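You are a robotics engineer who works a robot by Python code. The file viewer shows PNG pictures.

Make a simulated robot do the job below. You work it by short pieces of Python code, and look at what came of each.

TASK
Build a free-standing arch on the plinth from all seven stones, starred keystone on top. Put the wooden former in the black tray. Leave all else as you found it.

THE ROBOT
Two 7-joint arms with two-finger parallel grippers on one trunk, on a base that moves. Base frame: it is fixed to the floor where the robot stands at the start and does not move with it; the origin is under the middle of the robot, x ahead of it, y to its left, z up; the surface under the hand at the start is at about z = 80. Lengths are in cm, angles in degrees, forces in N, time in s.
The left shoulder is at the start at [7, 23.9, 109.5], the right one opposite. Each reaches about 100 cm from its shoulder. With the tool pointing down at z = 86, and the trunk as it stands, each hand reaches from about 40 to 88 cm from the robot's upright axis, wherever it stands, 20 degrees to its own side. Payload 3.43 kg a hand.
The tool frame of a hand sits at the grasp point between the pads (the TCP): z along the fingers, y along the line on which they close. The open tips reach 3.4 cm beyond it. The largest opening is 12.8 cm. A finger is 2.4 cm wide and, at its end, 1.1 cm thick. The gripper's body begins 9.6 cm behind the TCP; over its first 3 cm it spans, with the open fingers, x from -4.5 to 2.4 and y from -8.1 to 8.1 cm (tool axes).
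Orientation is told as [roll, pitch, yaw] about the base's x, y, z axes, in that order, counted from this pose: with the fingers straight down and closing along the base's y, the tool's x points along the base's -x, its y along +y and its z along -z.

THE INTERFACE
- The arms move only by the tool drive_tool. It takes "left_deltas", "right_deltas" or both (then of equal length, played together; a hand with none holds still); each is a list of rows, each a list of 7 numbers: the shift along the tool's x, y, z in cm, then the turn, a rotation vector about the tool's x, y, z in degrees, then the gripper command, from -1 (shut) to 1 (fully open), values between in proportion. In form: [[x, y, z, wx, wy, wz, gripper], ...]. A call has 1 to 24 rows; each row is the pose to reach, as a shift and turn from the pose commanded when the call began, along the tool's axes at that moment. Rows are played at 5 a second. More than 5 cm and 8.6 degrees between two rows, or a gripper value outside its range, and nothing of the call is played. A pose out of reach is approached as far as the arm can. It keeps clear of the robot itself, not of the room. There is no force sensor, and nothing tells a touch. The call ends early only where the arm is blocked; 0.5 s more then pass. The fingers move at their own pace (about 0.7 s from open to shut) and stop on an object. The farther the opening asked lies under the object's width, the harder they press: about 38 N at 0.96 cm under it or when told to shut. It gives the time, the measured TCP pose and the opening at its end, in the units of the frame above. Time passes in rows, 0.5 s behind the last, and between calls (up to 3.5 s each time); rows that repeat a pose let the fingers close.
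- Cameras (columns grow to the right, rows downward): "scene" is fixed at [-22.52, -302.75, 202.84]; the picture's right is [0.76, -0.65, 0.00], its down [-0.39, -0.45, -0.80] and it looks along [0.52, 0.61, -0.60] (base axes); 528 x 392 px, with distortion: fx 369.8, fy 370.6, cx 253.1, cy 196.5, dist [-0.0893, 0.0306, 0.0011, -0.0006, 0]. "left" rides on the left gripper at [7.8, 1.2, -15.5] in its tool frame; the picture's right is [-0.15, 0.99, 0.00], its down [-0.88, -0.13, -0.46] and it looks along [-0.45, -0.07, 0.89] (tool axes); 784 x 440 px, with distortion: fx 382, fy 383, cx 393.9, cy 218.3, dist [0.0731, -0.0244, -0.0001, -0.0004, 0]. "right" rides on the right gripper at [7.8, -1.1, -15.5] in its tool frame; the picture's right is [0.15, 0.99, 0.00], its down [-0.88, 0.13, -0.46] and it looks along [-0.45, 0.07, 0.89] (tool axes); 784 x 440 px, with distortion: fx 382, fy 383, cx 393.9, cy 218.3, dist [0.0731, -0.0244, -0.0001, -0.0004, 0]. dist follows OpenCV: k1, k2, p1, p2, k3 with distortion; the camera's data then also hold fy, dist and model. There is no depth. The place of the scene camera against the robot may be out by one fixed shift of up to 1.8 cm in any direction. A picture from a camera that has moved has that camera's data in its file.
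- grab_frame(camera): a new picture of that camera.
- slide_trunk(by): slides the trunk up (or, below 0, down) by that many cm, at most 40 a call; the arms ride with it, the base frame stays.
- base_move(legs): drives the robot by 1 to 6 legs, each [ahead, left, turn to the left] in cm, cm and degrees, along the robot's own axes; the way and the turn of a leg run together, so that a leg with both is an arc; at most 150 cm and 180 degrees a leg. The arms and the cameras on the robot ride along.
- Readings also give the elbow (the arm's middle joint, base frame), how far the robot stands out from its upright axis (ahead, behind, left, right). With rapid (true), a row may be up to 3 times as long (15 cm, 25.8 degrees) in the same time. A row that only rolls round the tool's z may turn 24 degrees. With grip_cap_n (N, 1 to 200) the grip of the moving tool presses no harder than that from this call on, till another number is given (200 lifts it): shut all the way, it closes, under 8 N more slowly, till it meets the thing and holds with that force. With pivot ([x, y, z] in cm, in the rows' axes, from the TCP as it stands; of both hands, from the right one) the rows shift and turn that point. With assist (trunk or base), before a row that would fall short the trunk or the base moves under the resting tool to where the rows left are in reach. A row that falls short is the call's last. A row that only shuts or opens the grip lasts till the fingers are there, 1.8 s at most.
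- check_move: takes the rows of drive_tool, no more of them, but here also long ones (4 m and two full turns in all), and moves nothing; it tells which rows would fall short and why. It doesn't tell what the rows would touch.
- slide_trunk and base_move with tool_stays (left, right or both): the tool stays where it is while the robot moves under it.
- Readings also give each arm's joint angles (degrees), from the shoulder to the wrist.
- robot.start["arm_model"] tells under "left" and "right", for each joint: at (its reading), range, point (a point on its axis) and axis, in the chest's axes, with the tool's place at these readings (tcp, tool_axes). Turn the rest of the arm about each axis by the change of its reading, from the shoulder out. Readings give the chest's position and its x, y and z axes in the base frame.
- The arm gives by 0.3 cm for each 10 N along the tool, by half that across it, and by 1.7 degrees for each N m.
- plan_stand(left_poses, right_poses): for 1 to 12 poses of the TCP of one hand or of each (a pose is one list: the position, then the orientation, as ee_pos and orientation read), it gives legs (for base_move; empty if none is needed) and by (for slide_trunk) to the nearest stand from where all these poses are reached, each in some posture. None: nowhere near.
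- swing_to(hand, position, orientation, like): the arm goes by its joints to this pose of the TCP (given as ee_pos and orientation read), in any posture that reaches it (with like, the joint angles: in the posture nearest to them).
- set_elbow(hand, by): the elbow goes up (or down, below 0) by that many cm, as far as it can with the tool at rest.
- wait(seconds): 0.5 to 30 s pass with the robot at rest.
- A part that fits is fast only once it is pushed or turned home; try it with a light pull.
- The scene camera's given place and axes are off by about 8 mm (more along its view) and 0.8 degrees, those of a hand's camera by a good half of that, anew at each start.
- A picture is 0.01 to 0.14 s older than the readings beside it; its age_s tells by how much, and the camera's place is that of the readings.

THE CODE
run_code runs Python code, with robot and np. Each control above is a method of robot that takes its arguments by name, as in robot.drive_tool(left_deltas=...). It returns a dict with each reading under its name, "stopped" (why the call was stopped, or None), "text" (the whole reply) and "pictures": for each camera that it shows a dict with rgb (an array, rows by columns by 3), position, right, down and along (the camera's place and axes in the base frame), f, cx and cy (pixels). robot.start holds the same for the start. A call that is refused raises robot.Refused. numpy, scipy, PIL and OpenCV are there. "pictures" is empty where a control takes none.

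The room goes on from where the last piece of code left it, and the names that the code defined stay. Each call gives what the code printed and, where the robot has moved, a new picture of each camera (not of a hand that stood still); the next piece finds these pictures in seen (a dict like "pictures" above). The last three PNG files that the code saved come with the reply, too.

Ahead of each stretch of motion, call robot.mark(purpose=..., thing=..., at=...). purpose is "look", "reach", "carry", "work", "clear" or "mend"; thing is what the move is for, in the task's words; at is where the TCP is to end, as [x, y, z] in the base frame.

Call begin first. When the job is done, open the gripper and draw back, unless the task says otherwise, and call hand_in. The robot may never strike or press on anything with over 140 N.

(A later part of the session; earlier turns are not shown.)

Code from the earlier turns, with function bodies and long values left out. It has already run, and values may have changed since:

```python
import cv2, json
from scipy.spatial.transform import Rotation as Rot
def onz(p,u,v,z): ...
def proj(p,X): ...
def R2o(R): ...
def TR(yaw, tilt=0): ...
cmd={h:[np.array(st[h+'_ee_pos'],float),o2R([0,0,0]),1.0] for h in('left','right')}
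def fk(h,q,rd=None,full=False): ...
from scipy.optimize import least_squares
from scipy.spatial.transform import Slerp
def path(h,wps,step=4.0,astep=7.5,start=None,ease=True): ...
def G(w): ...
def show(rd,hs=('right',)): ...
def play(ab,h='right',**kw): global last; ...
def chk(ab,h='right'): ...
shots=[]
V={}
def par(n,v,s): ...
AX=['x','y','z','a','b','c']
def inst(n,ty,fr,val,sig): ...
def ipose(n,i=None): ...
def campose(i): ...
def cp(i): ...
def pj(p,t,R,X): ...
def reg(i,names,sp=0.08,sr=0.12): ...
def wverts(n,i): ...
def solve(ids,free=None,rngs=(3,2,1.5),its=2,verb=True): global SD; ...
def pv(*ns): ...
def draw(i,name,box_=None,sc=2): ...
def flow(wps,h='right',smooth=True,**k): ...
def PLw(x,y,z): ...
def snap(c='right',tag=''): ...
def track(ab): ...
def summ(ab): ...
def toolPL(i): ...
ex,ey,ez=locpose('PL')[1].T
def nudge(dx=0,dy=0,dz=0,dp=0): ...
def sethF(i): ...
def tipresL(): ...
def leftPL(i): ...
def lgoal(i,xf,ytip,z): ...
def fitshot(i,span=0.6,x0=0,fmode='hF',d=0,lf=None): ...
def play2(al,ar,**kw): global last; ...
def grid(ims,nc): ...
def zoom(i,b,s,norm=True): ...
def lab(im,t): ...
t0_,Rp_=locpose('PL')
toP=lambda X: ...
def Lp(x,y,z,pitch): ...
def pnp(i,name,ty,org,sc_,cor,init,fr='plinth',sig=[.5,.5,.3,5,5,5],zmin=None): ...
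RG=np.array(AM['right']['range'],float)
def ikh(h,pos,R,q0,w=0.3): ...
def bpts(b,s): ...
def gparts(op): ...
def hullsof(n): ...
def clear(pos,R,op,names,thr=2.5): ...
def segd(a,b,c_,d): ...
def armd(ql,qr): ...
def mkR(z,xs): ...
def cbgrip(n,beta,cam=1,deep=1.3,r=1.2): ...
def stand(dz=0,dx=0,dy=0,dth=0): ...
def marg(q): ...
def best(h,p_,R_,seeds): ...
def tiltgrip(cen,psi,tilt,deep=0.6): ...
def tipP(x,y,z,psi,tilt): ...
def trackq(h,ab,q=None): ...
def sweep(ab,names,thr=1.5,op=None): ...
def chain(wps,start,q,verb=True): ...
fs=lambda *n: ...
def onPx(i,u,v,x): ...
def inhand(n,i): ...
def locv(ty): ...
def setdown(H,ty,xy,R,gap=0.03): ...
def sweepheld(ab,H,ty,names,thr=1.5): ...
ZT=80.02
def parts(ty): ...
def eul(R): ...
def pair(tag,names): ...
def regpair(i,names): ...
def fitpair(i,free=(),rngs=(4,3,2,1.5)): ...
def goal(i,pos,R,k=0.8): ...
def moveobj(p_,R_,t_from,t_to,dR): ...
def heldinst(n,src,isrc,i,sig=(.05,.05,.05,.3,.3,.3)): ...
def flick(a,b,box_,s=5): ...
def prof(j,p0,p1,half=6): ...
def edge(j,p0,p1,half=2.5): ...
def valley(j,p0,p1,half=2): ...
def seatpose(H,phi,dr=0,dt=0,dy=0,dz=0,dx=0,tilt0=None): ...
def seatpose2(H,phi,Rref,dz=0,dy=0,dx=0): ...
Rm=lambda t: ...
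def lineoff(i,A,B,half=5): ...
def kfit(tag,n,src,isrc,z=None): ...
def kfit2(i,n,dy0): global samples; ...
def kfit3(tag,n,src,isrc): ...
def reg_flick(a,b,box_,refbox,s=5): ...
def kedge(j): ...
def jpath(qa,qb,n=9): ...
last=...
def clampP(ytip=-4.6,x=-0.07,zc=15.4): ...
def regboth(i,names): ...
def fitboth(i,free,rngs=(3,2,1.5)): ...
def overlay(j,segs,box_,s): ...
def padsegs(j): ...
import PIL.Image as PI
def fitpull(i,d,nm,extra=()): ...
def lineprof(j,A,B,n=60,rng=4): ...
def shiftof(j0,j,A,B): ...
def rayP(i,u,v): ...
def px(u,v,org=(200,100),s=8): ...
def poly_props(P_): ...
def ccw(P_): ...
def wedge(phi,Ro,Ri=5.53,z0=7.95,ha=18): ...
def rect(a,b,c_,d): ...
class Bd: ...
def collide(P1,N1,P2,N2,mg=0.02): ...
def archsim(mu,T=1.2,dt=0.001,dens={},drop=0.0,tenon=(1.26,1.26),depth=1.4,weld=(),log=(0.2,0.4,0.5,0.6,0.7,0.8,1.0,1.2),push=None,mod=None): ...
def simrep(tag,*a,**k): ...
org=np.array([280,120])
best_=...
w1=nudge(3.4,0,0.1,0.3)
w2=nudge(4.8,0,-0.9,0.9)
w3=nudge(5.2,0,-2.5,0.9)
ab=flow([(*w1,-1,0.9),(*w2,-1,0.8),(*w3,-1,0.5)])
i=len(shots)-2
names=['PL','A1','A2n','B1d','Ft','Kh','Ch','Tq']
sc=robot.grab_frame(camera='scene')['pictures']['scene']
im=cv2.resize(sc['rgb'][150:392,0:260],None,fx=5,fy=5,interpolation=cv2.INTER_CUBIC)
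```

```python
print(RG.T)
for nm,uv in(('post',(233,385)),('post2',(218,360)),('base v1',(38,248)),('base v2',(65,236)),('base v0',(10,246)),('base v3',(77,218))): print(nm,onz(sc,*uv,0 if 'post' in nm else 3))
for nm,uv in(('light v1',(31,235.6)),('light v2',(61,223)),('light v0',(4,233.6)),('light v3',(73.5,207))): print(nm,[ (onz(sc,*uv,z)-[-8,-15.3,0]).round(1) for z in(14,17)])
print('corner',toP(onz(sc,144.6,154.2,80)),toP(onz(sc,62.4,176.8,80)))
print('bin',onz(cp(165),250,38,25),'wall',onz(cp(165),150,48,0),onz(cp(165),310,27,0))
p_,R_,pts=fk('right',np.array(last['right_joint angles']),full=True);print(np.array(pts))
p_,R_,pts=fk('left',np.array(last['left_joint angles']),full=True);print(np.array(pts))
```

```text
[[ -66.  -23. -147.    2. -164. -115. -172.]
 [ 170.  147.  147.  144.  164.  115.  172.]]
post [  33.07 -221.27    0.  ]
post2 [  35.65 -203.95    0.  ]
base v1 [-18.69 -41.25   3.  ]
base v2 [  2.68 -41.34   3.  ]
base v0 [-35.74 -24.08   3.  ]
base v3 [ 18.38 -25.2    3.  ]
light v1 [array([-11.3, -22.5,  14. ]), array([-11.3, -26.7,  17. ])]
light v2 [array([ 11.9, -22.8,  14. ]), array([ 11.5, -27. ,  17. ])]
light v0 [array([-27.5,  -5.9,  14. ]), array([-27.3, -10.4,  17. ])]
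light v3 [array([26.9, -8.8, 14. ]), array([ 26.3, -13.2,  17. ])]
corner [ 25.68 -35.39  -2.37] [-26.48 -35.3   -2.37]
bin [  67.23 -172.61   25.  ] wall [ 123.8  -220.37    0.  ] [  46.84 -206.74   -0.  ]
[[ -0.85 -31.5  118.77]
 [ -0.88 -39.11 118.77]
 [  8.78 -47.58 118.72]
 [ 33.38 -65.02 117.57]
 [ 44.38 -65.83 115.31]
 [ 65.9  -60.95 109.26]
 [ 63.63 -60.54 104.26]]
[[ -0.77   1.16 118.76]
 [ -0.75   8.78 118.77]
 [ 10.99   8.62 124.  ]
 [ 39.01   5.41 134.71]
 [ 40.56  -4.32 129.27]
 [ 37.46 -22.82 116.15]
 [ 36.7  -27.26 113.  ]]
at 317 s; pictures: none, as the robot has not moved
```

```python
for uv in((5,159),(42,150),(135,128),(190,114)): print(onz(sc,*uv,0))
BASE0=np.array(last['robot x, y, heading'][:2]);STAND=np.array([-16,-62.]);dB=np.r_[STAND-BASE0,0];dZ=np.array([0,0,-66.])
FL=np.array([57.8,-101.5,2.])
qR0=np.array(last['right_joint angles']);qL0=np.array(last['left_joint angles'])
LEGS=[(np.array([15.9,-80.6,0]),np.array([16.5,-80.3,78])),(np.array([56.2,-88.2,0]),np.array([55.8,-87.5,78]))]
def tabled(X):
    q=np.array([toP(x) for x in np.atleast_2d(X)]);lo=np.array([-26.5,-34,-10.]);hi=np.array([26.5,85,-2.35]);return np.linalg.norm(np.maximum(np.maximum(lo-q,q-hi),0),axis=1).min()
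def armclear(h,q,off):
    p,R,pts=fk(h,q,full=True);A=[pts[1]+off,pts[2]+off,pts[3]+off,pts[4]+off,pts[5]+off,p-R[:,2]*10+off]
    S_=np.vstack([np.linspace(A[k],A[k+1],10) for k in range(5)])
    return round(min(segd(A[k],A[k+1],*L) for k in range(5) for L in LEGS),1),round(tabled(S_),1),A[2].round(0)
for psi,tl in((-10,-25),(0,-30),(-30,-30),(-20,0),(80,0),(40,0),(-60,0),(-100,0),(0,-45),(0,20)):
    R=TR(psi,tl);q,e=ikh('right',FL+[0,0,2.5]-dB-dZ,R,qR0);print(psi,tl,q.round(0),round(e,2),'marg',round(marg(q)),armclear('right',q,dB+dZ))
print('left')
for xy in((20,58),(15,55),(25,50)):
  for psi,tl in((80,0),(80,30),(110,20),(40,0)):
    p=np.r_[BASE0+xy,108];ab=path('left',[(p,TR(psi,tl),1)]);o=trackq('left',ab);q=o[-1][0]
    print(xy,psi,tl,len(ab),q.round(0),round(max(e for _,e in o),2),'marg',round(min(marg(x) for x,_ in o)),min(armclear('left',q,dB+dZ*s)[1] for s in np.linspace(0,1,12)),armclear('left',q,dB)[2])
```

```text
[ -7.97 134.77   0.  ]
[ 30.2  127.08   0.  ]
[136.23 105.37   0.  ]
[210.02  94.67   0.  ]
-10 -25 [  70.   19.  -87.   17.  -90.   90. -172.] 4.97 marg 0 (np.float64(12.7), np.float64(25.0), array([ 30., -97.,  39.]))
0 -30 [  71.   22.  -92.   27.  -90.   93. -172.] 7.14 marg 0 (np.float64(11.5), np.float64(25.0), array([ 30., -99.,  39.]))
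-30 -30 [  72.   19. -104.   10.  -64.   90. -161.] 6.13 marg 8 (np.float64(12.6), np.float64(24.9), array([ 30., -97.,  39.]))
-20 0 [  71.   33.  -92.   47.  -94.   70. -145.] 0.0 marg 27 (np.float64(13.6), np.float64(25.5), array([  27., -107.,   40.]))
80 0 [  93.   34. -147.   86. -120.   30. -172.] 13.75 marg 0 (np.float64(11.8), np.float64(21.8), array([  28., -108.,   52.]))
40 0 [  89.   35. -132.   73.  -90.   46. -172.] 7.37 marg 0 (np.float64(10.3), np.float64(22.8), array([  28., -108.,   50.]))
-60 0 [  70.   33.  -91.   47.  -95.   70. -105.] 0.0 marg 45 (np.float64(13.6), np.float64(25.6), array([  26., -107.,   40.]))
-100 0 [ 70.  33. -90.  47. -95.  70. -65.] 0.0 marg 45 (np.float64(13.6), np.float64(25.6), array([  26., -107.,   40.]))
0 -45 [  71.   20.  -92.   24.  -90.  102. -172.] 11.72 marg 0 (np.float64(10.6), np.float64(25.0), array([ 30., -97.,  39.]))
0 20 [  72.   44. -101.   72. -109.   47. -142.] 0.0 marg 30 (np.float64(13.7), np.float64(25.8), array([  22., -114.,   42.]))
left
(20, 58) 80 0 22 [101. 118. -71. 131. -74. 115. -84.] 3.97 marg 0 20.0 [-26.   1. 117.]
(20, 58) 80 30 22 [ 161.   79. -147.  144.  -85.  115.  -42.] 15.22 marg 0 3.6 [ -3.   4. 127.]
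(20, 58) 110 20 22 [ 79. 115. -58. 141. -84. 115. -44.] 4.71 marg 0 15.9 [-23.   2. 123.]
(20, 58) 40 0 22 [ 101.  118.  -71.  131.  -74.  115. -124.] 2.68 marg 0 20.0 [-26.   1. 117.]
(15, 55) 80 0 22 [100. 125. -66. 138. -69. 115. -83.] 6.72 marg 0 24.4 [-31.  -1. 116.]
(15, 55) 80 30 22 [ 167.   76. -147.  144.  -72.  115.  -39.] 17.72 marg 0 4.3 [ -3.   3. 130.]
(15, 55) 110 20 22 [ 81. 121. -57. 144. -78. 115. -46.] 7.65 marg 0 19.6 [-28.   0. 124.]
(15, 55) 40 0 22 [ 100.  125.  -66.  138.  -69.  115. -123.] 5.6 marg 0 24.4 [-31.  -1. 116.]
(25, 50) 80 0 20 [112. 105. -79. 139. -68. 115. -62.] 2.78 marg 0 13.6 [-16.   4. 116.]
(25, 50) 80 30 20 [ 167.   78. -147.  144.  -80.  115.  -42.] 7.85 marg 0 4.5 [ -4.   4. 128.]
(25, 50) 110 20 20 [ 167.   81. -147.  144.  -71.  115.  -12.] 4.83 marg 0 4.7 [ -4.   4. 126.]
(25, 50) 40 0 20 [ 112.  105.  -79.  139.  -68.  115. -102.] 1.64 marg 0 13.6 [-16.   4. 116.]
at 317 s; pictures: none, as the robot has not moved
```

```python
print(np.round(R2o(cmd['left'][1]),1),np.round(R2o(TR(80,55)),1),cmd['left'][0]-np.r_[BASE0,0])
res=[]
for xy in((22,72),(28,66),(10,78)):
  for z in(100,108):
   for psi,tl in((80,0),(120,0),(170,30),(150,15),(110,-15)):
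    p=np.r_[BASE0+xy,z];m_=np.r_[BASE0+(52,28),106];Rm_=Slerp([0,1],Rot.from_matrix([cmd['left'][1],TR(psi,tl)]))(0.55).as_matrix()
    ab=path('left',[(m_,Rm_,1),(p,TR(psi,tl),1)],step=4.6,astep=8);o=trackq('left',ab);q=o[-1][0]
    res.append((round(min(marg(x) for x,_ in o)),xy,z,psi,tl,len(ab),q.round(0),round(max(e for _,e in o),2),float(min(armclear('left',q,dB+dZ*s)[1] for s in np.linspace(0,1,12))),armclear('left',q,dB)[2]))
for r_ in sorted(res,key=lambda r:-r[0])[:12]: print(r_)
```

```text
[ 0.  55.  79.9] [  0. -55.  80.] [ 42.25 -26.77 102.37]
(0, (22, 72), 100, 80, 0, 25, array([ 120.,  118.,  -95.,  109.,  -97.,  115., -110.]), np.float64(0.0), 20.4, array([-24.,   1., 110.]))
(0, (22, 72), 100, 120, 0, 25, array([120., 118., -95., 109., -97., 115., -70.]), np.float64(0.0), 20.4, array([-24.,   1., 110.]))
(0, (22, 72), 100, 170, 30, 25, array([ 65., 106., -70., 104., -91., 114., -12.]), np.float64(7.97), 8.6, array([-16.,   4., 123.]))
(0, (22, 72), 100, 150, 15, 25, array([103., 112., -91., 111., -99., 115., -34.]), np.float64(0.0), 14.7, array([-22.,   3., 116.]))
(0, (22, 72), 100, 110, -15, 25, array([123., 119., -95.,  99., -86., 115., -85.]), np.float64(0.0), 21.7, array([-23.,   1., 109.]))
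(0, (22, 72), 108, 80, 0, 25, array([  99.,  115.,  -74.,  106.,  -87.,  115., -108.]), np.float64(0.0), 20.4, array([-24.,   2., 117.]))
(0, (22, 72), 108, 120, 0, 25, array([ 99., 115., -74., 106., -87., 115., -68.]), np.float64(0.0), 20.4, array([-24.,   2., 117.]))
(0, (22, 72), 108, 170, 30, 25, array([ 142.,   84., -147.,   76.,  -93.,  115.,  -21.]), np.float64(15.51), 0.0, array([ -3.,   4., 122.]))
(0, (22, 72), 108, 150, 15, 25, array([ 77., 112., -63., 108., -89., 115., -34.]), np.float64(0.01), 14.7, array([-21.,   3., 123.]))
(0, (22, 72), 108, 110, -15, 25, array([103., 115., -76.,  96., -76., 115., -83.]), np.float64(0.0), 21.7, array([-23.,   2., 116.]))
(0, (28, 66), 100, 80, 0, 23, array([ 129.,  113., -105.,  115.,  -94.,  115.,  -96.]), np.float64(0.0), 13.5, array([-19.,   3., 110.]))
(0, (28, 66), 100, 120, 0, 23, array([ 129.,  113., -105.,  115.,  -94.,  115.,  -56.]), np.float64(0.0), 13.5, array([-19.,   3., 110.]))
at 317 s; pictures: none, as the robot has not moved
```

```python
pLs=np.r_[BASE0+(24,70),104];RLs=TR(80,0)
print(ikh('left',pLs,RLs,qL0))
m_=np.r_[BASE0+(50,26),106];Rm_=Slerp([0,1],Rot.from_matrix([cmd['left'][1],RLs]))(0.55).as_matrix()
al=flow([(m_,Rm_,1),(pLs,RLs,1)],h='left',step=4.9,astep=8.4);print(len(al));chk(al,'left')
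p0_=nudge(0,0,-0.18,0.5);d_=p0_[1][:,2]
pRt=np.array([50,-115,103])-dB;RRt=TR(-40,0)
ar=flow([(p0_[0]-d_*4+ez*1.0,p0_[1],G(6),2.0),(p0_[0]-d_*6+ez*8,TR(-18,-18),G(8)),(pRt,RRt,G(9))]);print(len(ar));summ(ar);chk(ar);sweep(ar,['Ft','Tq','A2n'],thr=2)
q=track(ar)[-1][0];print([armclear('right',q,dB+dZ*s) for s in(0,.3,.5,.7,1)])
```

```text
(array([  51.22,  123.5 ,  -61.24,  110.25,  -72.44,   78.55, -109.56]), np.float64(0.000756734896437271))
24
every row is in reach
12
n 12 end q [ 108.   56. -108.   71.  -80.   90. -126.] maxerr 0.0 elbow end [ 25. -73. 126.] lowest [ 34. -64. 117.]
every row is in reach
clearances {'fing/Ft': (-1.08, 0)}
[(np.float64(44.9), np.float64(39.7), array([  17., -120.,  126.])), (np.float64(32.0), np.float64(25.7), array([  17., -120.,  106.])), (np.float64(26.0), np.float64(17.5), array([  17., -120.,   93.])), (np.float64(24.4), np.float64(15.9), array([  17., -120.,   80.])), (np.float64(24.2), np.float64(23.8), array([  17., -120.,   60.]))]
at 317 s; pictures: scene
```

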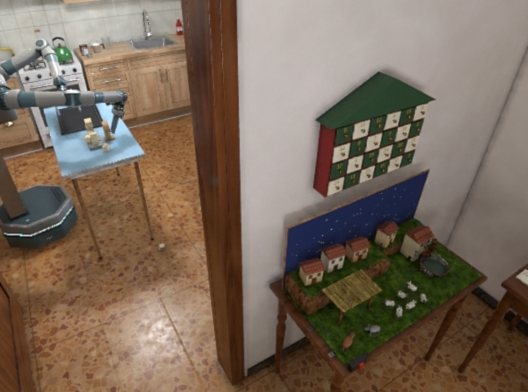

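```python
robot.mark(purpose='mend',thing='wooden former',at=[float(x) for x in p0_[0]])
play([(*p0_,-1),(*p0_,-1),(*p0_,G(5)),(*p0_,G(5))])
ar=flow([(p0_[0]-d_*4+ez*1.0,p0_[1],G(6),2.0),(p0_[0]-d_*6+ez*8,TR(-18,-18),G(8)),(pRt,RRt,G(9))]);sweep(ar,['Ft','Tq','A2n'],thr=2)
robot.mark(purpose='mend',thing='stone on the floor',at=[float(x) for x in pRt])
play2(al,ar)
print(last['stands out'],[armclear('left',np.array(last['left_joint angles']),dB+dZ*s) for s in(0,.4,.6,.8,1)],[armclear('right',np.array(last['right_joint angles']),dB+dZ*s) for s in(0,.4,.6,.8,1)])
```

```text
right pos [ 56.54 -59.42  87.29] ori [0.0, 25.4, -10.4] open 4.99 | err [ 0.03 -0.12  0.17] [ 0.14 -0.09 -0.17] q [89.4, 40.5, -108.4, 54.0, -69.7, 98.1, -158.2] elb [33.52, -64.68, 117.35]
t 317.9 stopped None chest [-7.44, -15.37, 118.74] [-8.01, -15.29, -0.0]
clearances {'fing/Ft': (0.72, 0)}
left pos [ 16.01  54.57 103.9 ] ori [-0.2, 0.1, 80.0] open 12.76 | err [ 0.02 -0.14 -0.1 ] [-0.13 -0.18  0.  ] q [101.7, 114.9, -81.9, 110.8, -87.9, 108.8, -104.0] elb [-15.93, 49.22, 116.37]
right pos [ 58.01 -68.35 103.18] ori [-0.3, 0.0, -39.8] open 8.98 | err [ 0.02 -0.06  0.18] [-0.23  0.19  0.2 ] q [107.9, 56.2, -108.2, 71.3, -79.7, 90.3, -126.7] elb [24.21, -73.2, 126.19]
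t 323.9 stopped None chest [-7.8, -14.98, 119.06] [-8.01, -15.29, 0.1]
[72.2, 29.9, 74.4, 65.4] [(np.float64(64.6), np.float64(38.6), array([-24.,   3., 116.])), (np.float64(52.0), np.float64(20.0), array([-24.,   3.,  90.])), (np.float64(49.9), np.float64(18.5), array([-24.,   3.,  77.])), (np.float64(49.9), np.float64(18.6), array([-24.,   3.,  64.])), (np.float64(49.9), np.float64(21.5), array([-24.,   3.,  50.]))] [(np.float64(45.2), np.float64(40.0), array([  16., -119.,  126.])), (np.float64(29.3), np.float64(21.5), array([  16., -119.,  100.])), (np.float64(24.7), np.float64(16.1), array([  16., -119.,   87.])), (np.float64(24.4), np.float64(16.6), array([  16., -119.,   74.])), (np.float64(24.3), np.float64(23.4), array([  16., -119.,   60.]))]
at 324 s; pictures: scene, right, left
```

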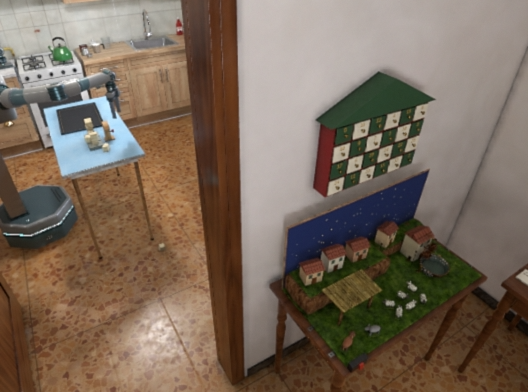

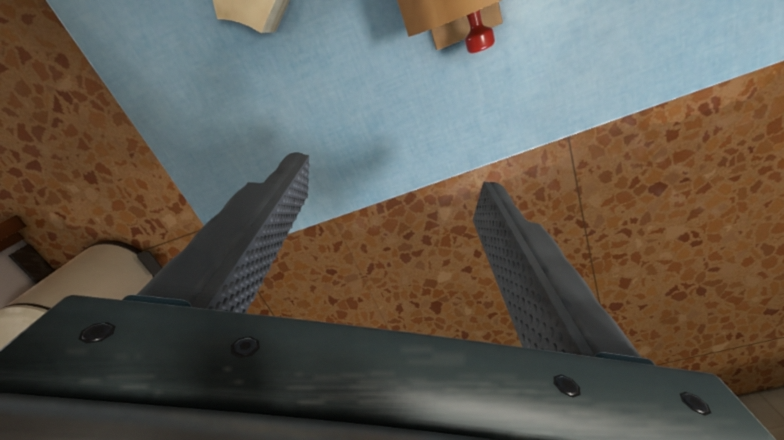

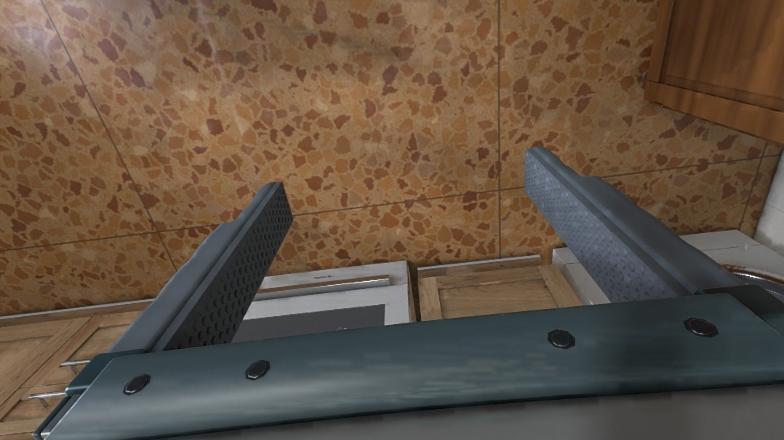

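```python
robot.mark(purpose='mend',thing='stone on the floor',at=[50.,-115.,103.])
last=robot.base_move(legs=[[float(dB[0]),float(dB[1]),0]]);print(last['text'])
for h in('left','right'): cmd[h][0]=cmd[h][0]+np.r_[np.array(last['robot x, y, heading'][:2])-BASE0,0]
show(last,('left','right'))
snap('right','over floor');i=len(shots)-1
PI.fromarray(shots[i]['p']['rgb']).resize((1568,880),PI.BICUBIC).save('/tmp/r.png');print(proj(shots[i]['p'],np.array([FL])))
```

```text
time: 327.2
left_ee_pos: [7.91, 8.55, 103.86]
left_orientation: [-0.2, 0.1, 80.1]
left_opening: 12.76
left_joint angles: [101.7, 114.9, -81.9, 110.8, -87.9, 108.8, -104.0]
left_elbow: [-24.14, 2.93, 116.44]
right_ee_pos: [50.26, -114.35, 103.01]
right_orientation: [-0.3, 0.1, -39.7]
right_opening: 8.98
right_joint angles: [107.7, 56.2, -108.2, 71.2, -79.7, 90.2, -126.8]
right_elbow: [16.5, -119.21, 126.21]
trunk travel left (down, up): [-67.1, 26.9]
robot x, y, heading: [-15.96, -61.18, 0.0]
stands out: [72.2, 29.9, 74.4, 65.4]
chest position: [-15.75, -61.18, 119.08]
chest axes: [[1.0, 0.0007, -0.0023], [-0.0007, 1.0, 0.0], [0.0023, 0.0, 1.0]]
left pos [  7.91   8.55 103.86] ori [-0.2, 0.1, 80.1] open 12.76 | err [-0.13 -0.27 -0.14] [-0.13 -0.18  0.1 ] q [101.7, 114.9, -81.9, 110.8, -87.9, 108.8, -104.0] elb [-24.14, 2.93, 116.44]
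right pos [  50.26 -114.35  103.01] ori [-0.3, 0.1, -39.7] open 8.98 | err [ 0.22 -0.17  0.01] [-0.17  0.27  0.3 ] q [107.7, 56.2, -108.2, 71.2, -79.7, 90.2, -126.8] elb [16.5, -119.21, 126.21]
t 327.2 stopped None chest [-15.75, -61.18, 119.08] [-15.96, -61.18, 0.0]
shot 169 over floor
[[448.11  51.46]]
at 327 s; pictures: scene, right, left, r.png
```

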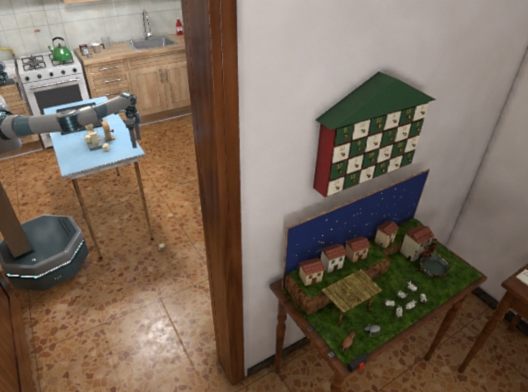

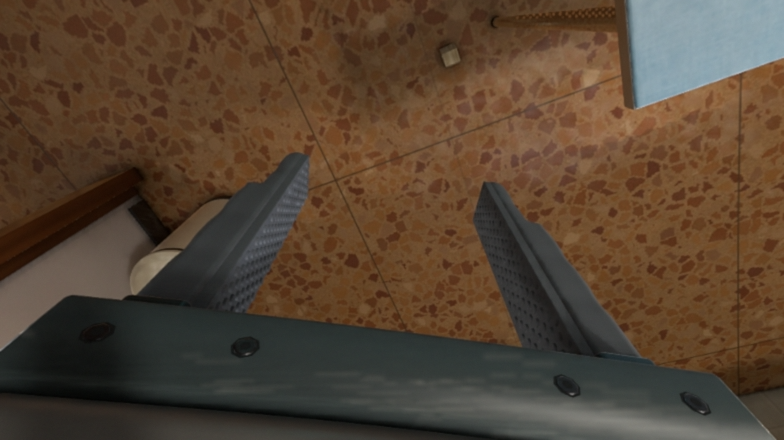

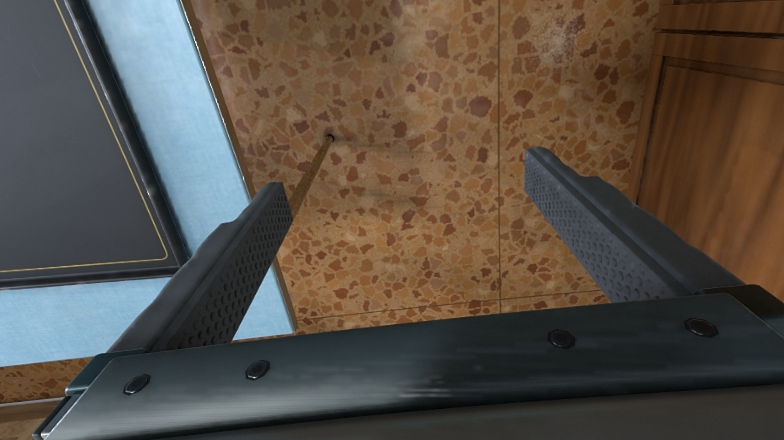

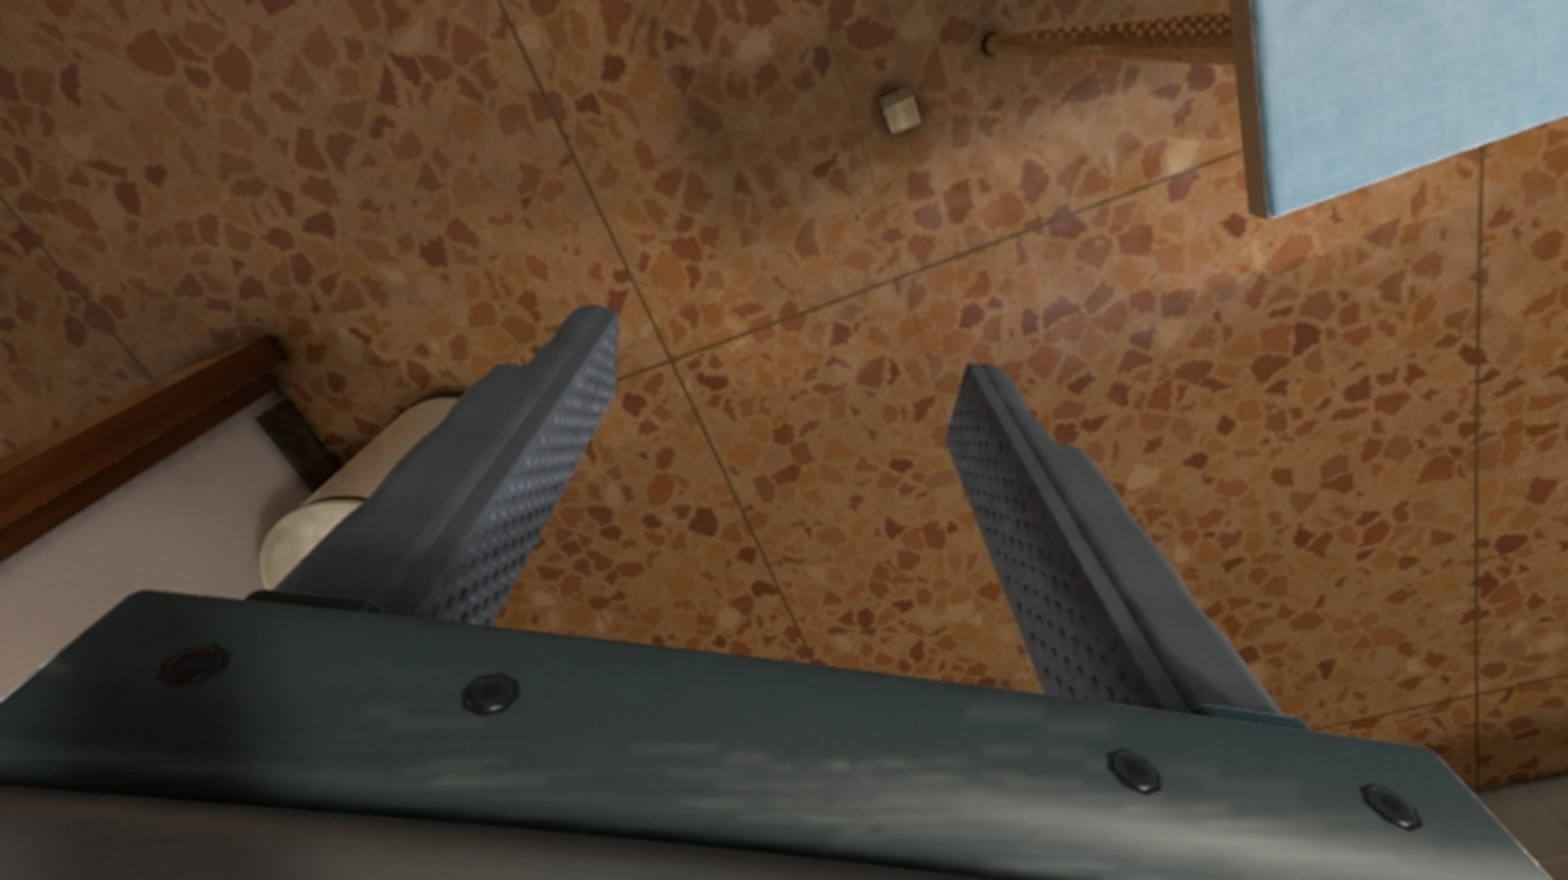

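```python
reg(169,[],0.2,0.25);p=cp(169)
print('stone',onz(p,450,56,3),'leg',onz(p,494,22,0.5),'table corner',onz(p,635,108,80),toP(onz(p,635,108,80)),'edge',onz(p,626,0,80))
pl=seen['left'];print('left sees edge',onz(pl,292,333,80),onz(pl,183,0,80),'leg',onz(pl,330,137,0.5),'furniture',onz(pl,657,50,0),onz(pl,635,200,0))
Z=np.zeros(3)
for h in('left','right'):
    q=np.array(last[h+'_joint angles']);print(h,[tuple(map(float,armclear(h,q,dZ*s)[:2])) for s in np.linspace(0,1,9)])
    X=np.vstack(list(gparts(12.8).values()))@cmd[h][1].T+cmd[h][0];print('  hand to table',min(tabled((X+dZ*s)[::7]) for s in np.linspace(0,1,12)).round(1),'lowest',X[:,2].min()-66)
PI.fromarray(zoom(169,(425,30,480,80),18)).save('/tmp/r.png')
```

```text
stone [  58.22 -101.74    3.  ] leg [ 57.27 -87.71   0.5 ] table corner [ 61.82 -94.39  80.  ] [ 26.35 -33.67  -2.37] edge [ 52.44 -92.74  80.  ]
left sees edge [30.45 32.48 80.  ] [22.66 -5.97 80.  ] leg [35.06 25.35  0.5 ] furniture [-60.98  32.05   0.  ] [-53.77  77.68   0.  ]
left [(65.0, 38.8), (60.1, 31.8), (56.0, 25.7), (52.9, 20.9), (51.0, 18.8), (50.3, 18.8), (50.4, 18.9), (50.3, 19.1), (50.4, 21.8)]
  hand to table 9.6 lowest 34.599999999999994
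right [(44.6, 39.4), (38.4, 32.8), (33.1, 27.0), (29.2, 22.4), (26.0, 17.5), (24.1, 15.6), (24.0, 15.6), (24.0, 18.0), (23.9, 23.1)]
  hand to table 13.0 lowest 33.599999999999994
at 327 s; pictures: r.png
```

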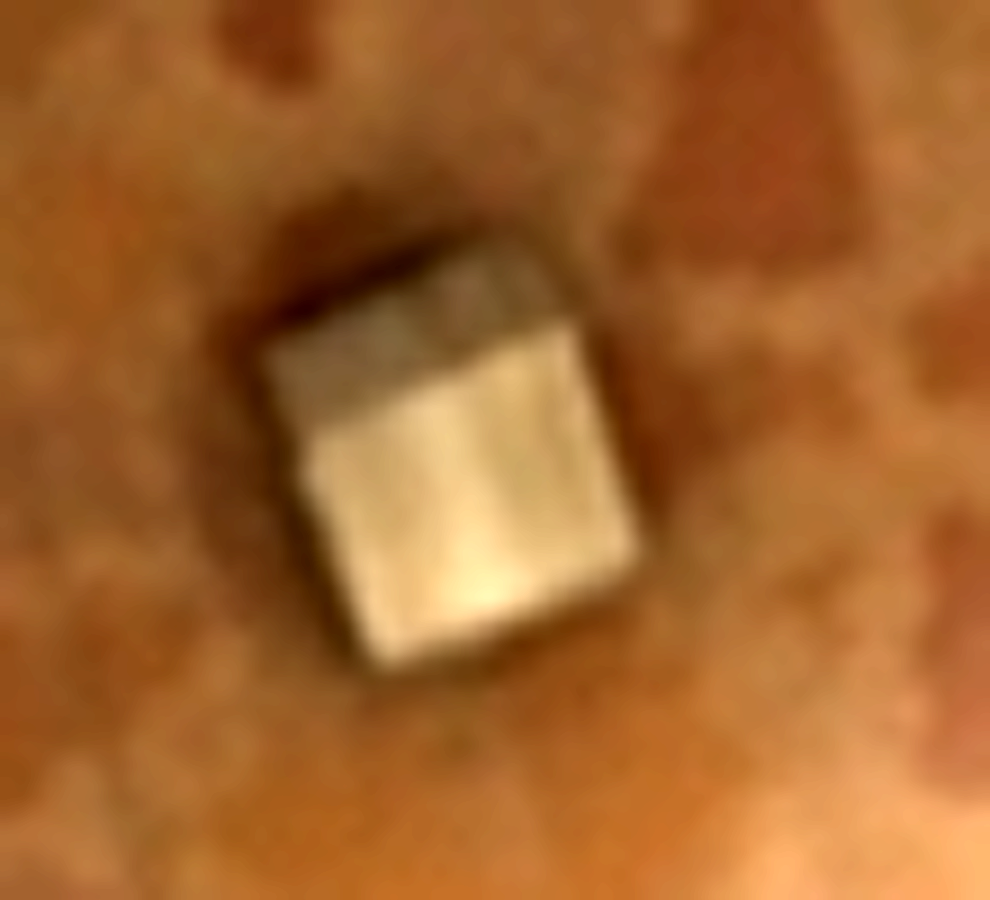

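```python
robot.mark(purpose='mend',thing='stone on the floor',at=[50.3,-114.4,39.])
z0=last['right_ee_pos'][2]
for by in(-40,-24):
    last=robot.slide_trunk(by=by)
    for h in('left','right'): cmd[h][0]=cmd[h][0]+[0,0,by]
    if last['stopped']: print(last['text']);break
show(last,('left','right'))
snap('right','low over floor');i=len(shots)-1
PI.fromarray(shots[i]['p']['rgb']).resize((1568,880),PI.BICUBIC).save('/tmp/r.png');print(proj(shots[i]['p'],np.array([[58.2,-101.7,3]])))
```

```text
left pos [ 7.79  8.47 39.87] ori [-0.2, 0.1, 80.1] open 12.76 | err [-0.25 -0.35 -0.13] [-0.13 -0.18  0.1 ] q [101.3, 114.7, -81.8, 110.7, -87.8, 108.6, -104.0] elb [-24.09, 3.07, 52.58]
right pos [  50.15 -114.28   39.08] ori [-0.3, 0.0, -39.7] open 8.98 | err [ 0.11 -0.1   0.08] [-0.23  0.19  0.3 ] q [107.8, 56.1, -108.4, 71.0, -79.6, 90.1, -127.0] elb [16.44, -119.04, 62.21]
t 336.0 stopped None chest [-15.86, -61.3, 55.1] [-15.96, -61.18, 0.0]
shot 170 low over floor
[[512.18  91.51]]
at 336 s; pictures: scene, right, left, r.png
```

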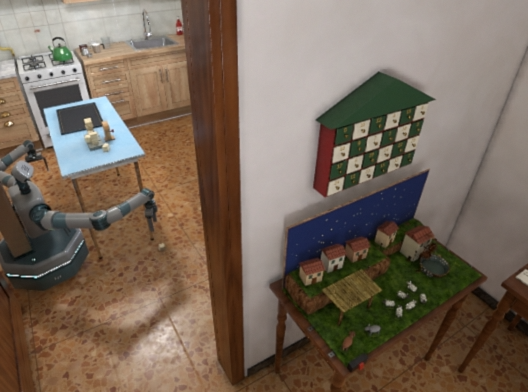

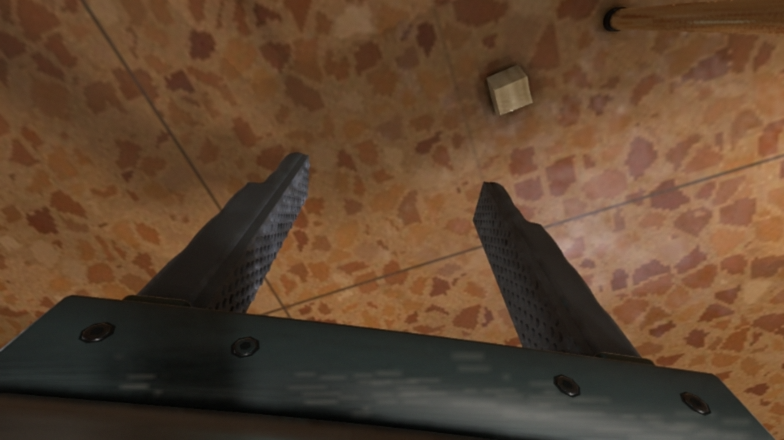

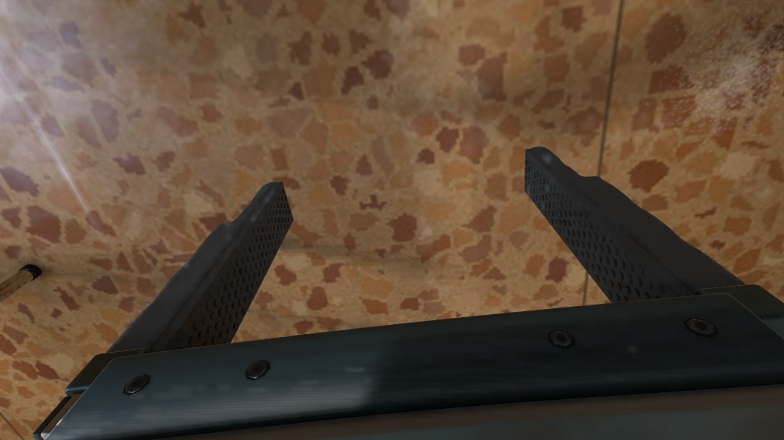

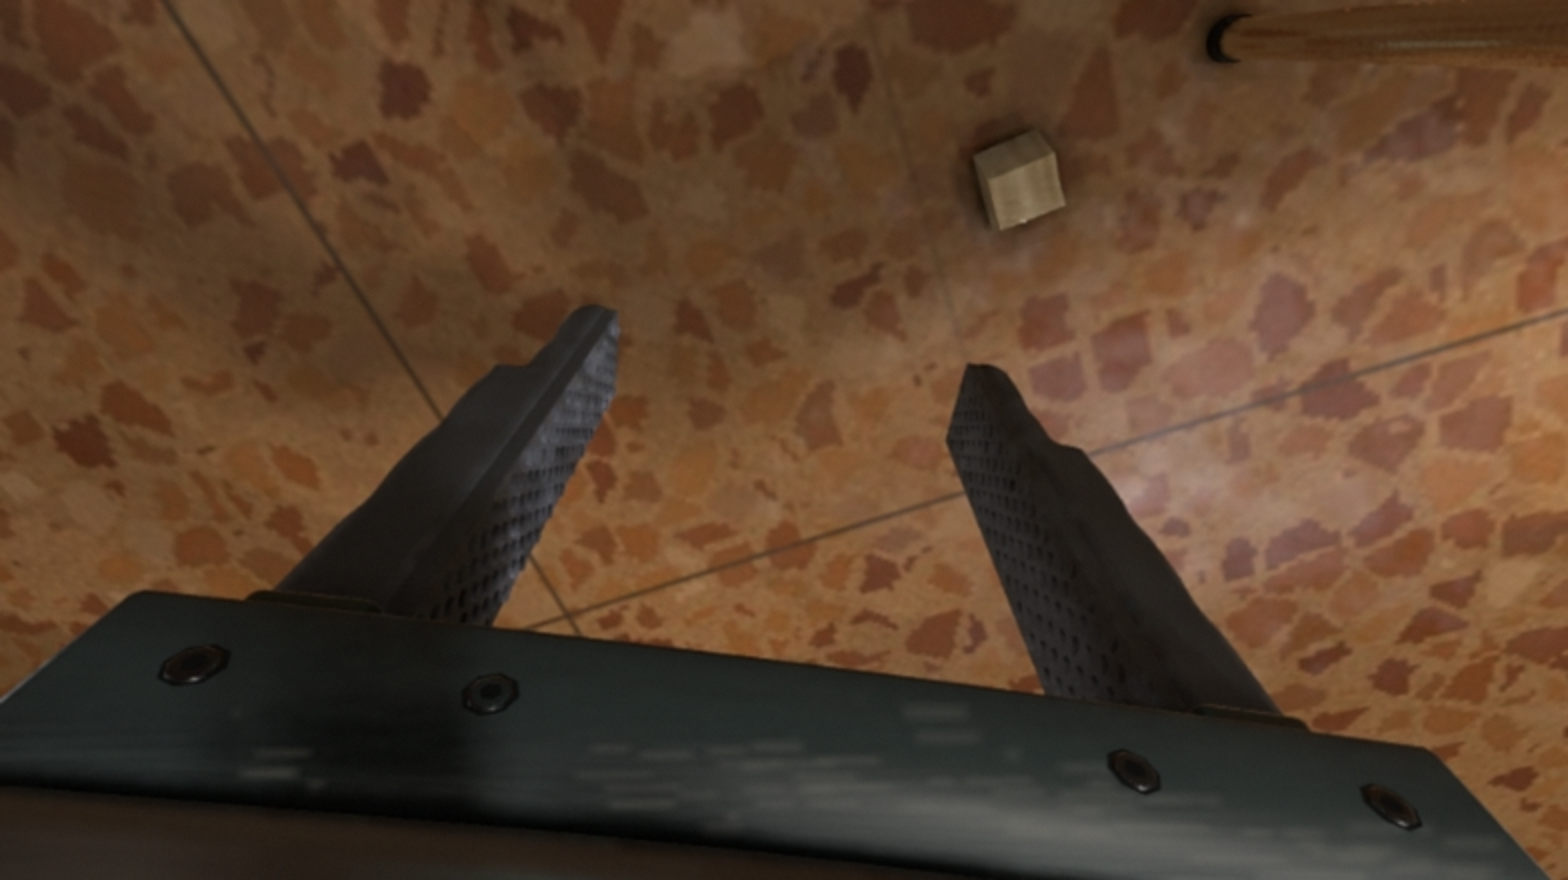

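```python
PI.fromarray(zoom(170,(475,55,545,125),14)).save('/tmp/r.png')
reg(170,[],0.2,0.25);print(onz(cp(170),510,92,3),onz(cp(170),610,20,0.3))
```

```text
[  57.77 -101.94    3.  ] [ 57.02 -87.97   0.3 ]
at 336 s; pictures: r.png
```

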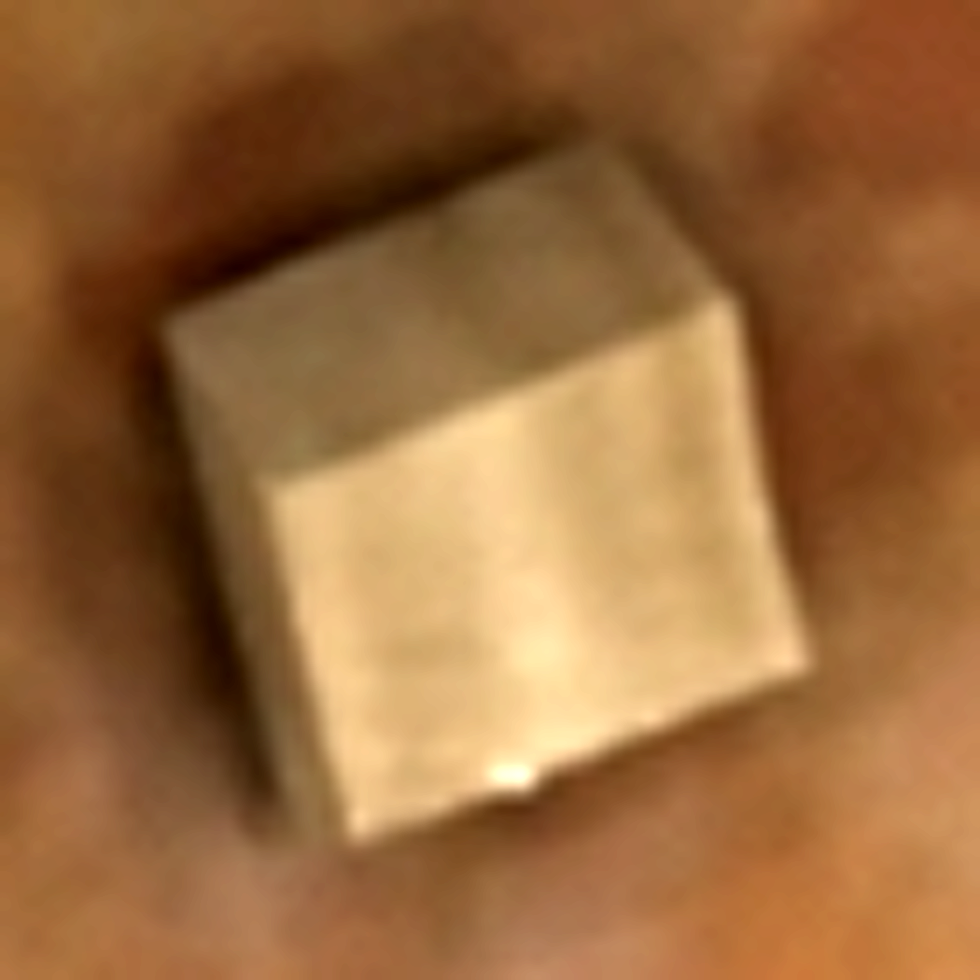

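```python
org=np.array([475,55]);res=[]
for roll in(184.5,175.5):
  for cor in({0:(272,490),10:(735,295),14:(810,665),4:(355,840),5:(165,328),15:(605,140)},{10:(272,490),0:(735,295),4:(810,665),14:(355,840),15:(165,328),5:(605,140)}):
    for yw in(0,90,180,270):
        inst('Ff','vous','world',[57.8,-102,1.6,roll,0,yw],[1,1,.5,3,0,30]);ks=list(cor);uv=np.array([cor[k] for k in ks])/14+org-0.5
        def f(x):
            V['Ff.x'],V['Ff.y'],V['Ff.c']=x;t,R=campose(170);return (pj(shots[170]['p'],t,R,wverts('Ff',170)[ks])-uv).ravel()
        so=least_squares(f,[57.8,-102,yw]);res.append((round(so.cost,2),roll,so.x))
res.sort(key=lambda r:r[0]);print(res[:5])
_,roll,x=res[0];inst('Ff','vous','world',[x[0],x[1],1.6,roll,0,x[2]],[.5,.5,.3,3,0,5]);shots[170]['inst']=['Ff'];solve([170],free=fs('Ff'),rngs=(3,2,1.5));pv('Ff')
draw(170,'/tmp/r.png',(475,55,545,125),12)
```

```text
[(np.float64(0.91), 184.5, array([  58.16, -101.84,   81.47])), (np.float64(0.91), 184.5, array([  58.16, -101.84,   81.47])), (np.float64(0.91), 184.5, array([  58.16, -101.84,   81.47])), (np.float64(0.91), 184.5, array([  58.16, -101.84,  441.47])), (np.float64(3.9), 175.5, array([  58.31, -101.86,   80.44]))]
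median res 0.089 5 params

Ff [  58.14 -101.87    1.7   183.84    0.     81.66] sd [0.06 0.04 0.23 0.79 0.   0.62]
at 336 s; pictures: r.png
```

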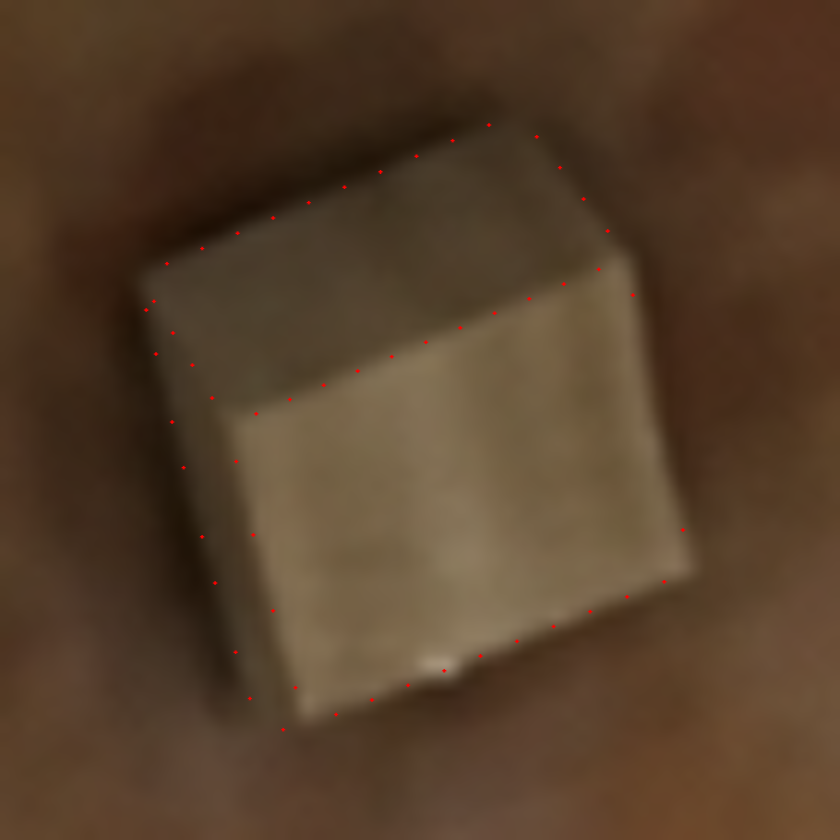

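```python
for j in(72,74,78,79,87,89,105,109,115,119,125,135):
    p_,R_=shots[j]['cmd'];print(j,shots[j]['tag'],toP(p_),'axis',(R_[:,2]@Rp_).round(2),'camside',(R_[:,0]@Rp_).round(2),shots[j]['q'])
tF,RF_=ipose('Ff');qR=np.array(last['right_joint angles']);ZT0=ZT;ZT=0.0
LEGS[1]=(np.array([57.1,-87.9,0]),np.array([56.5,-87.5,78]))
for psi,tl in((-8.3,50),(-8.3,55),(-188.3,-50)):
    pg,Rg_=tiltgrip([tF[0],tF[1],1.75],psi,tl,0.55)
    pre_=pg-Rg_[:,2]*7+[0,0,3]
    ab=path('right',[(pre_,Rg_,G(7.5)),(pg,Rg_,G(7))]);o=trackq('right',ab);q=o[-1][0]
    print(psi,tl,len(ab),q.round(0),'err',round(max(e for _,e in o),2),'marg',round(min(marg(x) for x,_ in o)),armclear('right',q,Z),clear(pg,Rg_,7,[],5))
    chk(ab)
```

```text
72 Cb gripped [-4.95  1.    4.6 ] axis [ 0.38  0.01 -0.92] camside [-0.91  0.18 -0.38] [88.6, 80.0, -108.2, 139.6, -127.7, 70.9, -92.2]
74 Cb low [-10.53 -19.69   2.87] axis [ 0.29  0.91 -0.29] camside [0.09 0.28 0.96] [85.9, 96.4, -133.2, 79.2, 3.7, 74.0, -134.4]
78 Ca gripped [-13.11  -2.21   1.68] axis [ 0.39  0.55 -0.74] camside [0.43 0.6  0.68] [3.8, 106.2, -56.0, 132.8, -58.1, -1.6, -58.2]
79 Ca low [-20.09 -19.3    3.48] axis [ 0.14  0.82 -0.56] camside [-0.1  -0.55 -0.83] [-1.7, 109.2, -68.7, 96.3, 11.8, 63.1, 25.3]
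87 B2 squared [ 0.11 -6.94 12.97] axis [-0.  0. -1.] camside [ 0. -1. -0.] [-30.0, 126.8, 4.3, 113.5, -67.6, 52.0, 127.2]
89 B2 seated [ 0.05 -6.65 12.77] axis [-0. -0. -1.] camside [ 0. -1.  0.] [-30.5, 127.1, 4.6, 113.6, -67.8, 51.6, 127.6]
105 Ca gripped [-19.52 -16.85   2.42] axis [-0. -0. -1.] camside [-0.11 -0.99  0.  ] [15.5, 111.8, -55.9, 131.8, -100.0, 47.4, 138.8]
109 C1 on seat [ 0.    2.88 16.17] axis [ 0.01  0.6  -0.8 ] camside [-0.  -0.8 -0.6] [-33.8, 108.6, 19.3, 110.6, -44.0, 51.7, 109.0]
115 Cb gripped [-10.3  -17.77   2.2 ] axis [ 0. -0. -1.] camside [ 0.94 -0.34  0.  ] [-30.0, 71.6, 28.3, 118.9, -105.7, 94.9, 49.3]
119 C2 on seat [-0.18 -5.46 16.04] axis [-0.    0.58 -0.81] camside [-0.   -0.81 -0.58] [-32.5, 96.8, 26.1, 102.9, -51.7, 68.8, 107.1]
125 K gripped [-16.12  -6.65   1.9 ] axis [-0.46  0.36 -0.81] camside [ 0.64 -0.5  -0.59] [-46.8, 99.7, 15.8, 111.2, -58.6, 72.1, 60.0]
135 K touch [-0.08 -0.92 18.13] axis [-0.01  0.59 -0.81] camside [0.   0.81 0.59] [-34.4, 101.1, 28.0, 107.1, -49.4, 64.1, -68.0]
-8.3 50 11 [  18.   31.  -19.   84. -164.   46. -154.] err 1.6 marg 0 (np.float64(16.0), np.float64(25.6), array([   5., -106.,   21.])) {'fing/table': 0.48, 'cam/table': 4.73}
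right hand would fall short: row 8, 9, 10, 11 (row 8: joint 5 at its end (1 is at the shoulder); short by 1.2 cm and 3.0 degrees; another posture of the arm reaches the last pose; with assist the robot looks for a place from which the rows are in reach)
-8.3 55 12 [  13.   20.   -2.   83. -164.   41. -172.] err 2.21 marg 0 (np.float64(16.8), np.float64(25.6), array([   3., -100.,   17.])) {'fing/table': 0.45, 'cam/table': 2.99}
right hand would fall short: row 9, 10, 11, 12 (row 9: joint 5 at its end (1 is at the shoulder); short by 3.7 cm and 7.0 degrees; another posture of the arm reaches the last pose; with assist the robot looks for a place from which the rows are in reach)
-188.3 -50 24 [  18.   31.  -19.   84. -164.   46.   27.] err 1.6 marg 0 (np.float64(16.0), np.float64(25.6), array([   5., -106.,   21.])) {'fing/table': 0.48}
right hand would fall short: row 21, 22, 23, 24 (row 21: joint 5 at its end (1 is at the shoulder); short by 1.1 cm and 5.0 degrees; another posture of the arm reaches the last pose; with assist the robot looks for a place from which the rows are in reach)
at 336 s; pictures: scene
```

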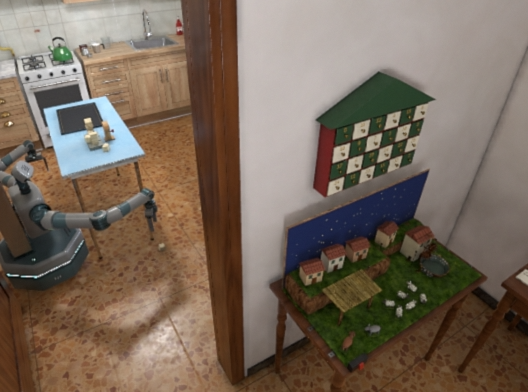

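```python
for psi,tl in((-8.3,30),(-8.3,36),(-8.3,42)):
    pg,Rg_=tiltgrip([tF[0],tF[1],1.8],psi,tl,0.55)
    pre_=pg-Rg_[:,2]*7+[0,0,2]
    ab=path('right',[(pre_,Rg_,G(7.5)),(pg,Rg_,G(7))]);o=trackq('right',ab);q=o[-1][0]
    print(psi,tl,len(ab),q.round(0),'err',round(max(e for _,e in o),2),'marg',round(min(marg(x) for x,_ in o)),armclear('right',q,Z),clear(pg,Rg_,7,[],5))
    chk(ab)
X=np.vstack(list(gparts(7).values()))@Rg_.T+pg;print('leg',np.hypot(X[:,0]-57,X[:,1]+87.9).min()-1.3)
```

```text
-8.3 30 11 [  74.   45. -114.   77. -131.   37. -109.] err 0.0 marg 32 (np.float64(14.2), np.float64(23.6), array([  22., -113.,   45.])) {'fing/table': 0.72}
every row is in reach
-8.3 36 11 [  71.   47. -112.   81. -146.   37.  -97.] err 0.0 marg 18 (np.float64(14.4), np.float64(24.0), array([  20., -114.,   44.])) {'fing/table': 0.65}
every row is in reach
-8.3 42 11 [  68.   48. -110.   83. -160.   38.  -87.] err 0.0 marg 4 (np.float64(14.8), np.float64(24.4), array([  19., -115.,   43.])) {'fing/table': 0.59}
every row is in reach
leg 4.556464376551559
at 336 s; pictures: scene
```

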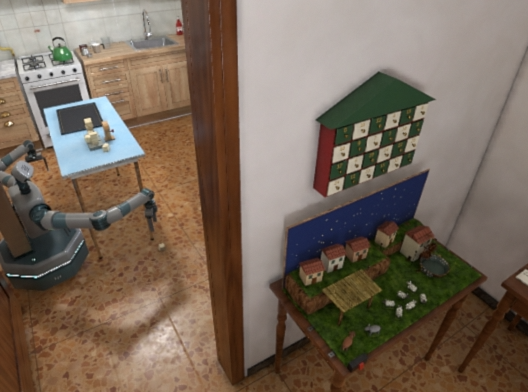

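```python
pg,Rg_=tiltgrip([tF[0],tF[1],1.9],-8.3,36,0.55);pre_=pg-Rg_[:,2]*6+[0,0,1.5]
ab=flow([(pre_+[-1,-2.5,7],TR(-14,30),G(7.8)),(pre_,Rg_,G(7.5),3)])
robot.mark(purpose='mend',thing='stone on the floor',at=[float(x) for x in pg])
play(ab)
snap('right','before floor stone');i=len(shots)-1
reg(i,['Ff'],0.01,0.01);inst('Ff2','vous','world',[V['Ff.'+k] for k in AX],[.5,.5,.3,2,0.5,3]);shots[i]['inst']=['Ff2']
solve([i],free=fs('Ff2'),rngs=(10,6,3,2,1.5));pv('Ff2');print(wverts('Ff2',i)[:,2].min());draw(i,'/tmp/r.png',(260,40,540,260),5)
```

```text
right pos [  53.05 -101.25   10.56] ori [-0.2, -35.9, -8.1] open 7.54 | err [ 0.06 -0.13  0.  ] [-0.15  0.12  0.08] q [77.8, 53.6, -113.4, 96.0, -145.9, 44.9, -96.2] elb [18.2, -118.0, 48.1]
t 339.6 stopped None chest [-15.87, -61.15, 55.32] [-15.96, -61.18, 0.0]
shot 171 before floor stone
median res 0.148 6 params

Ff2 [  58.16 -101.7     1.55  184.42    0.24   81.36] sd [0.04 0.01 0.04 0.3  0.33 0.33] 
-0.07758493304314062
at 340 s; pictures: scene, right, r.png
```

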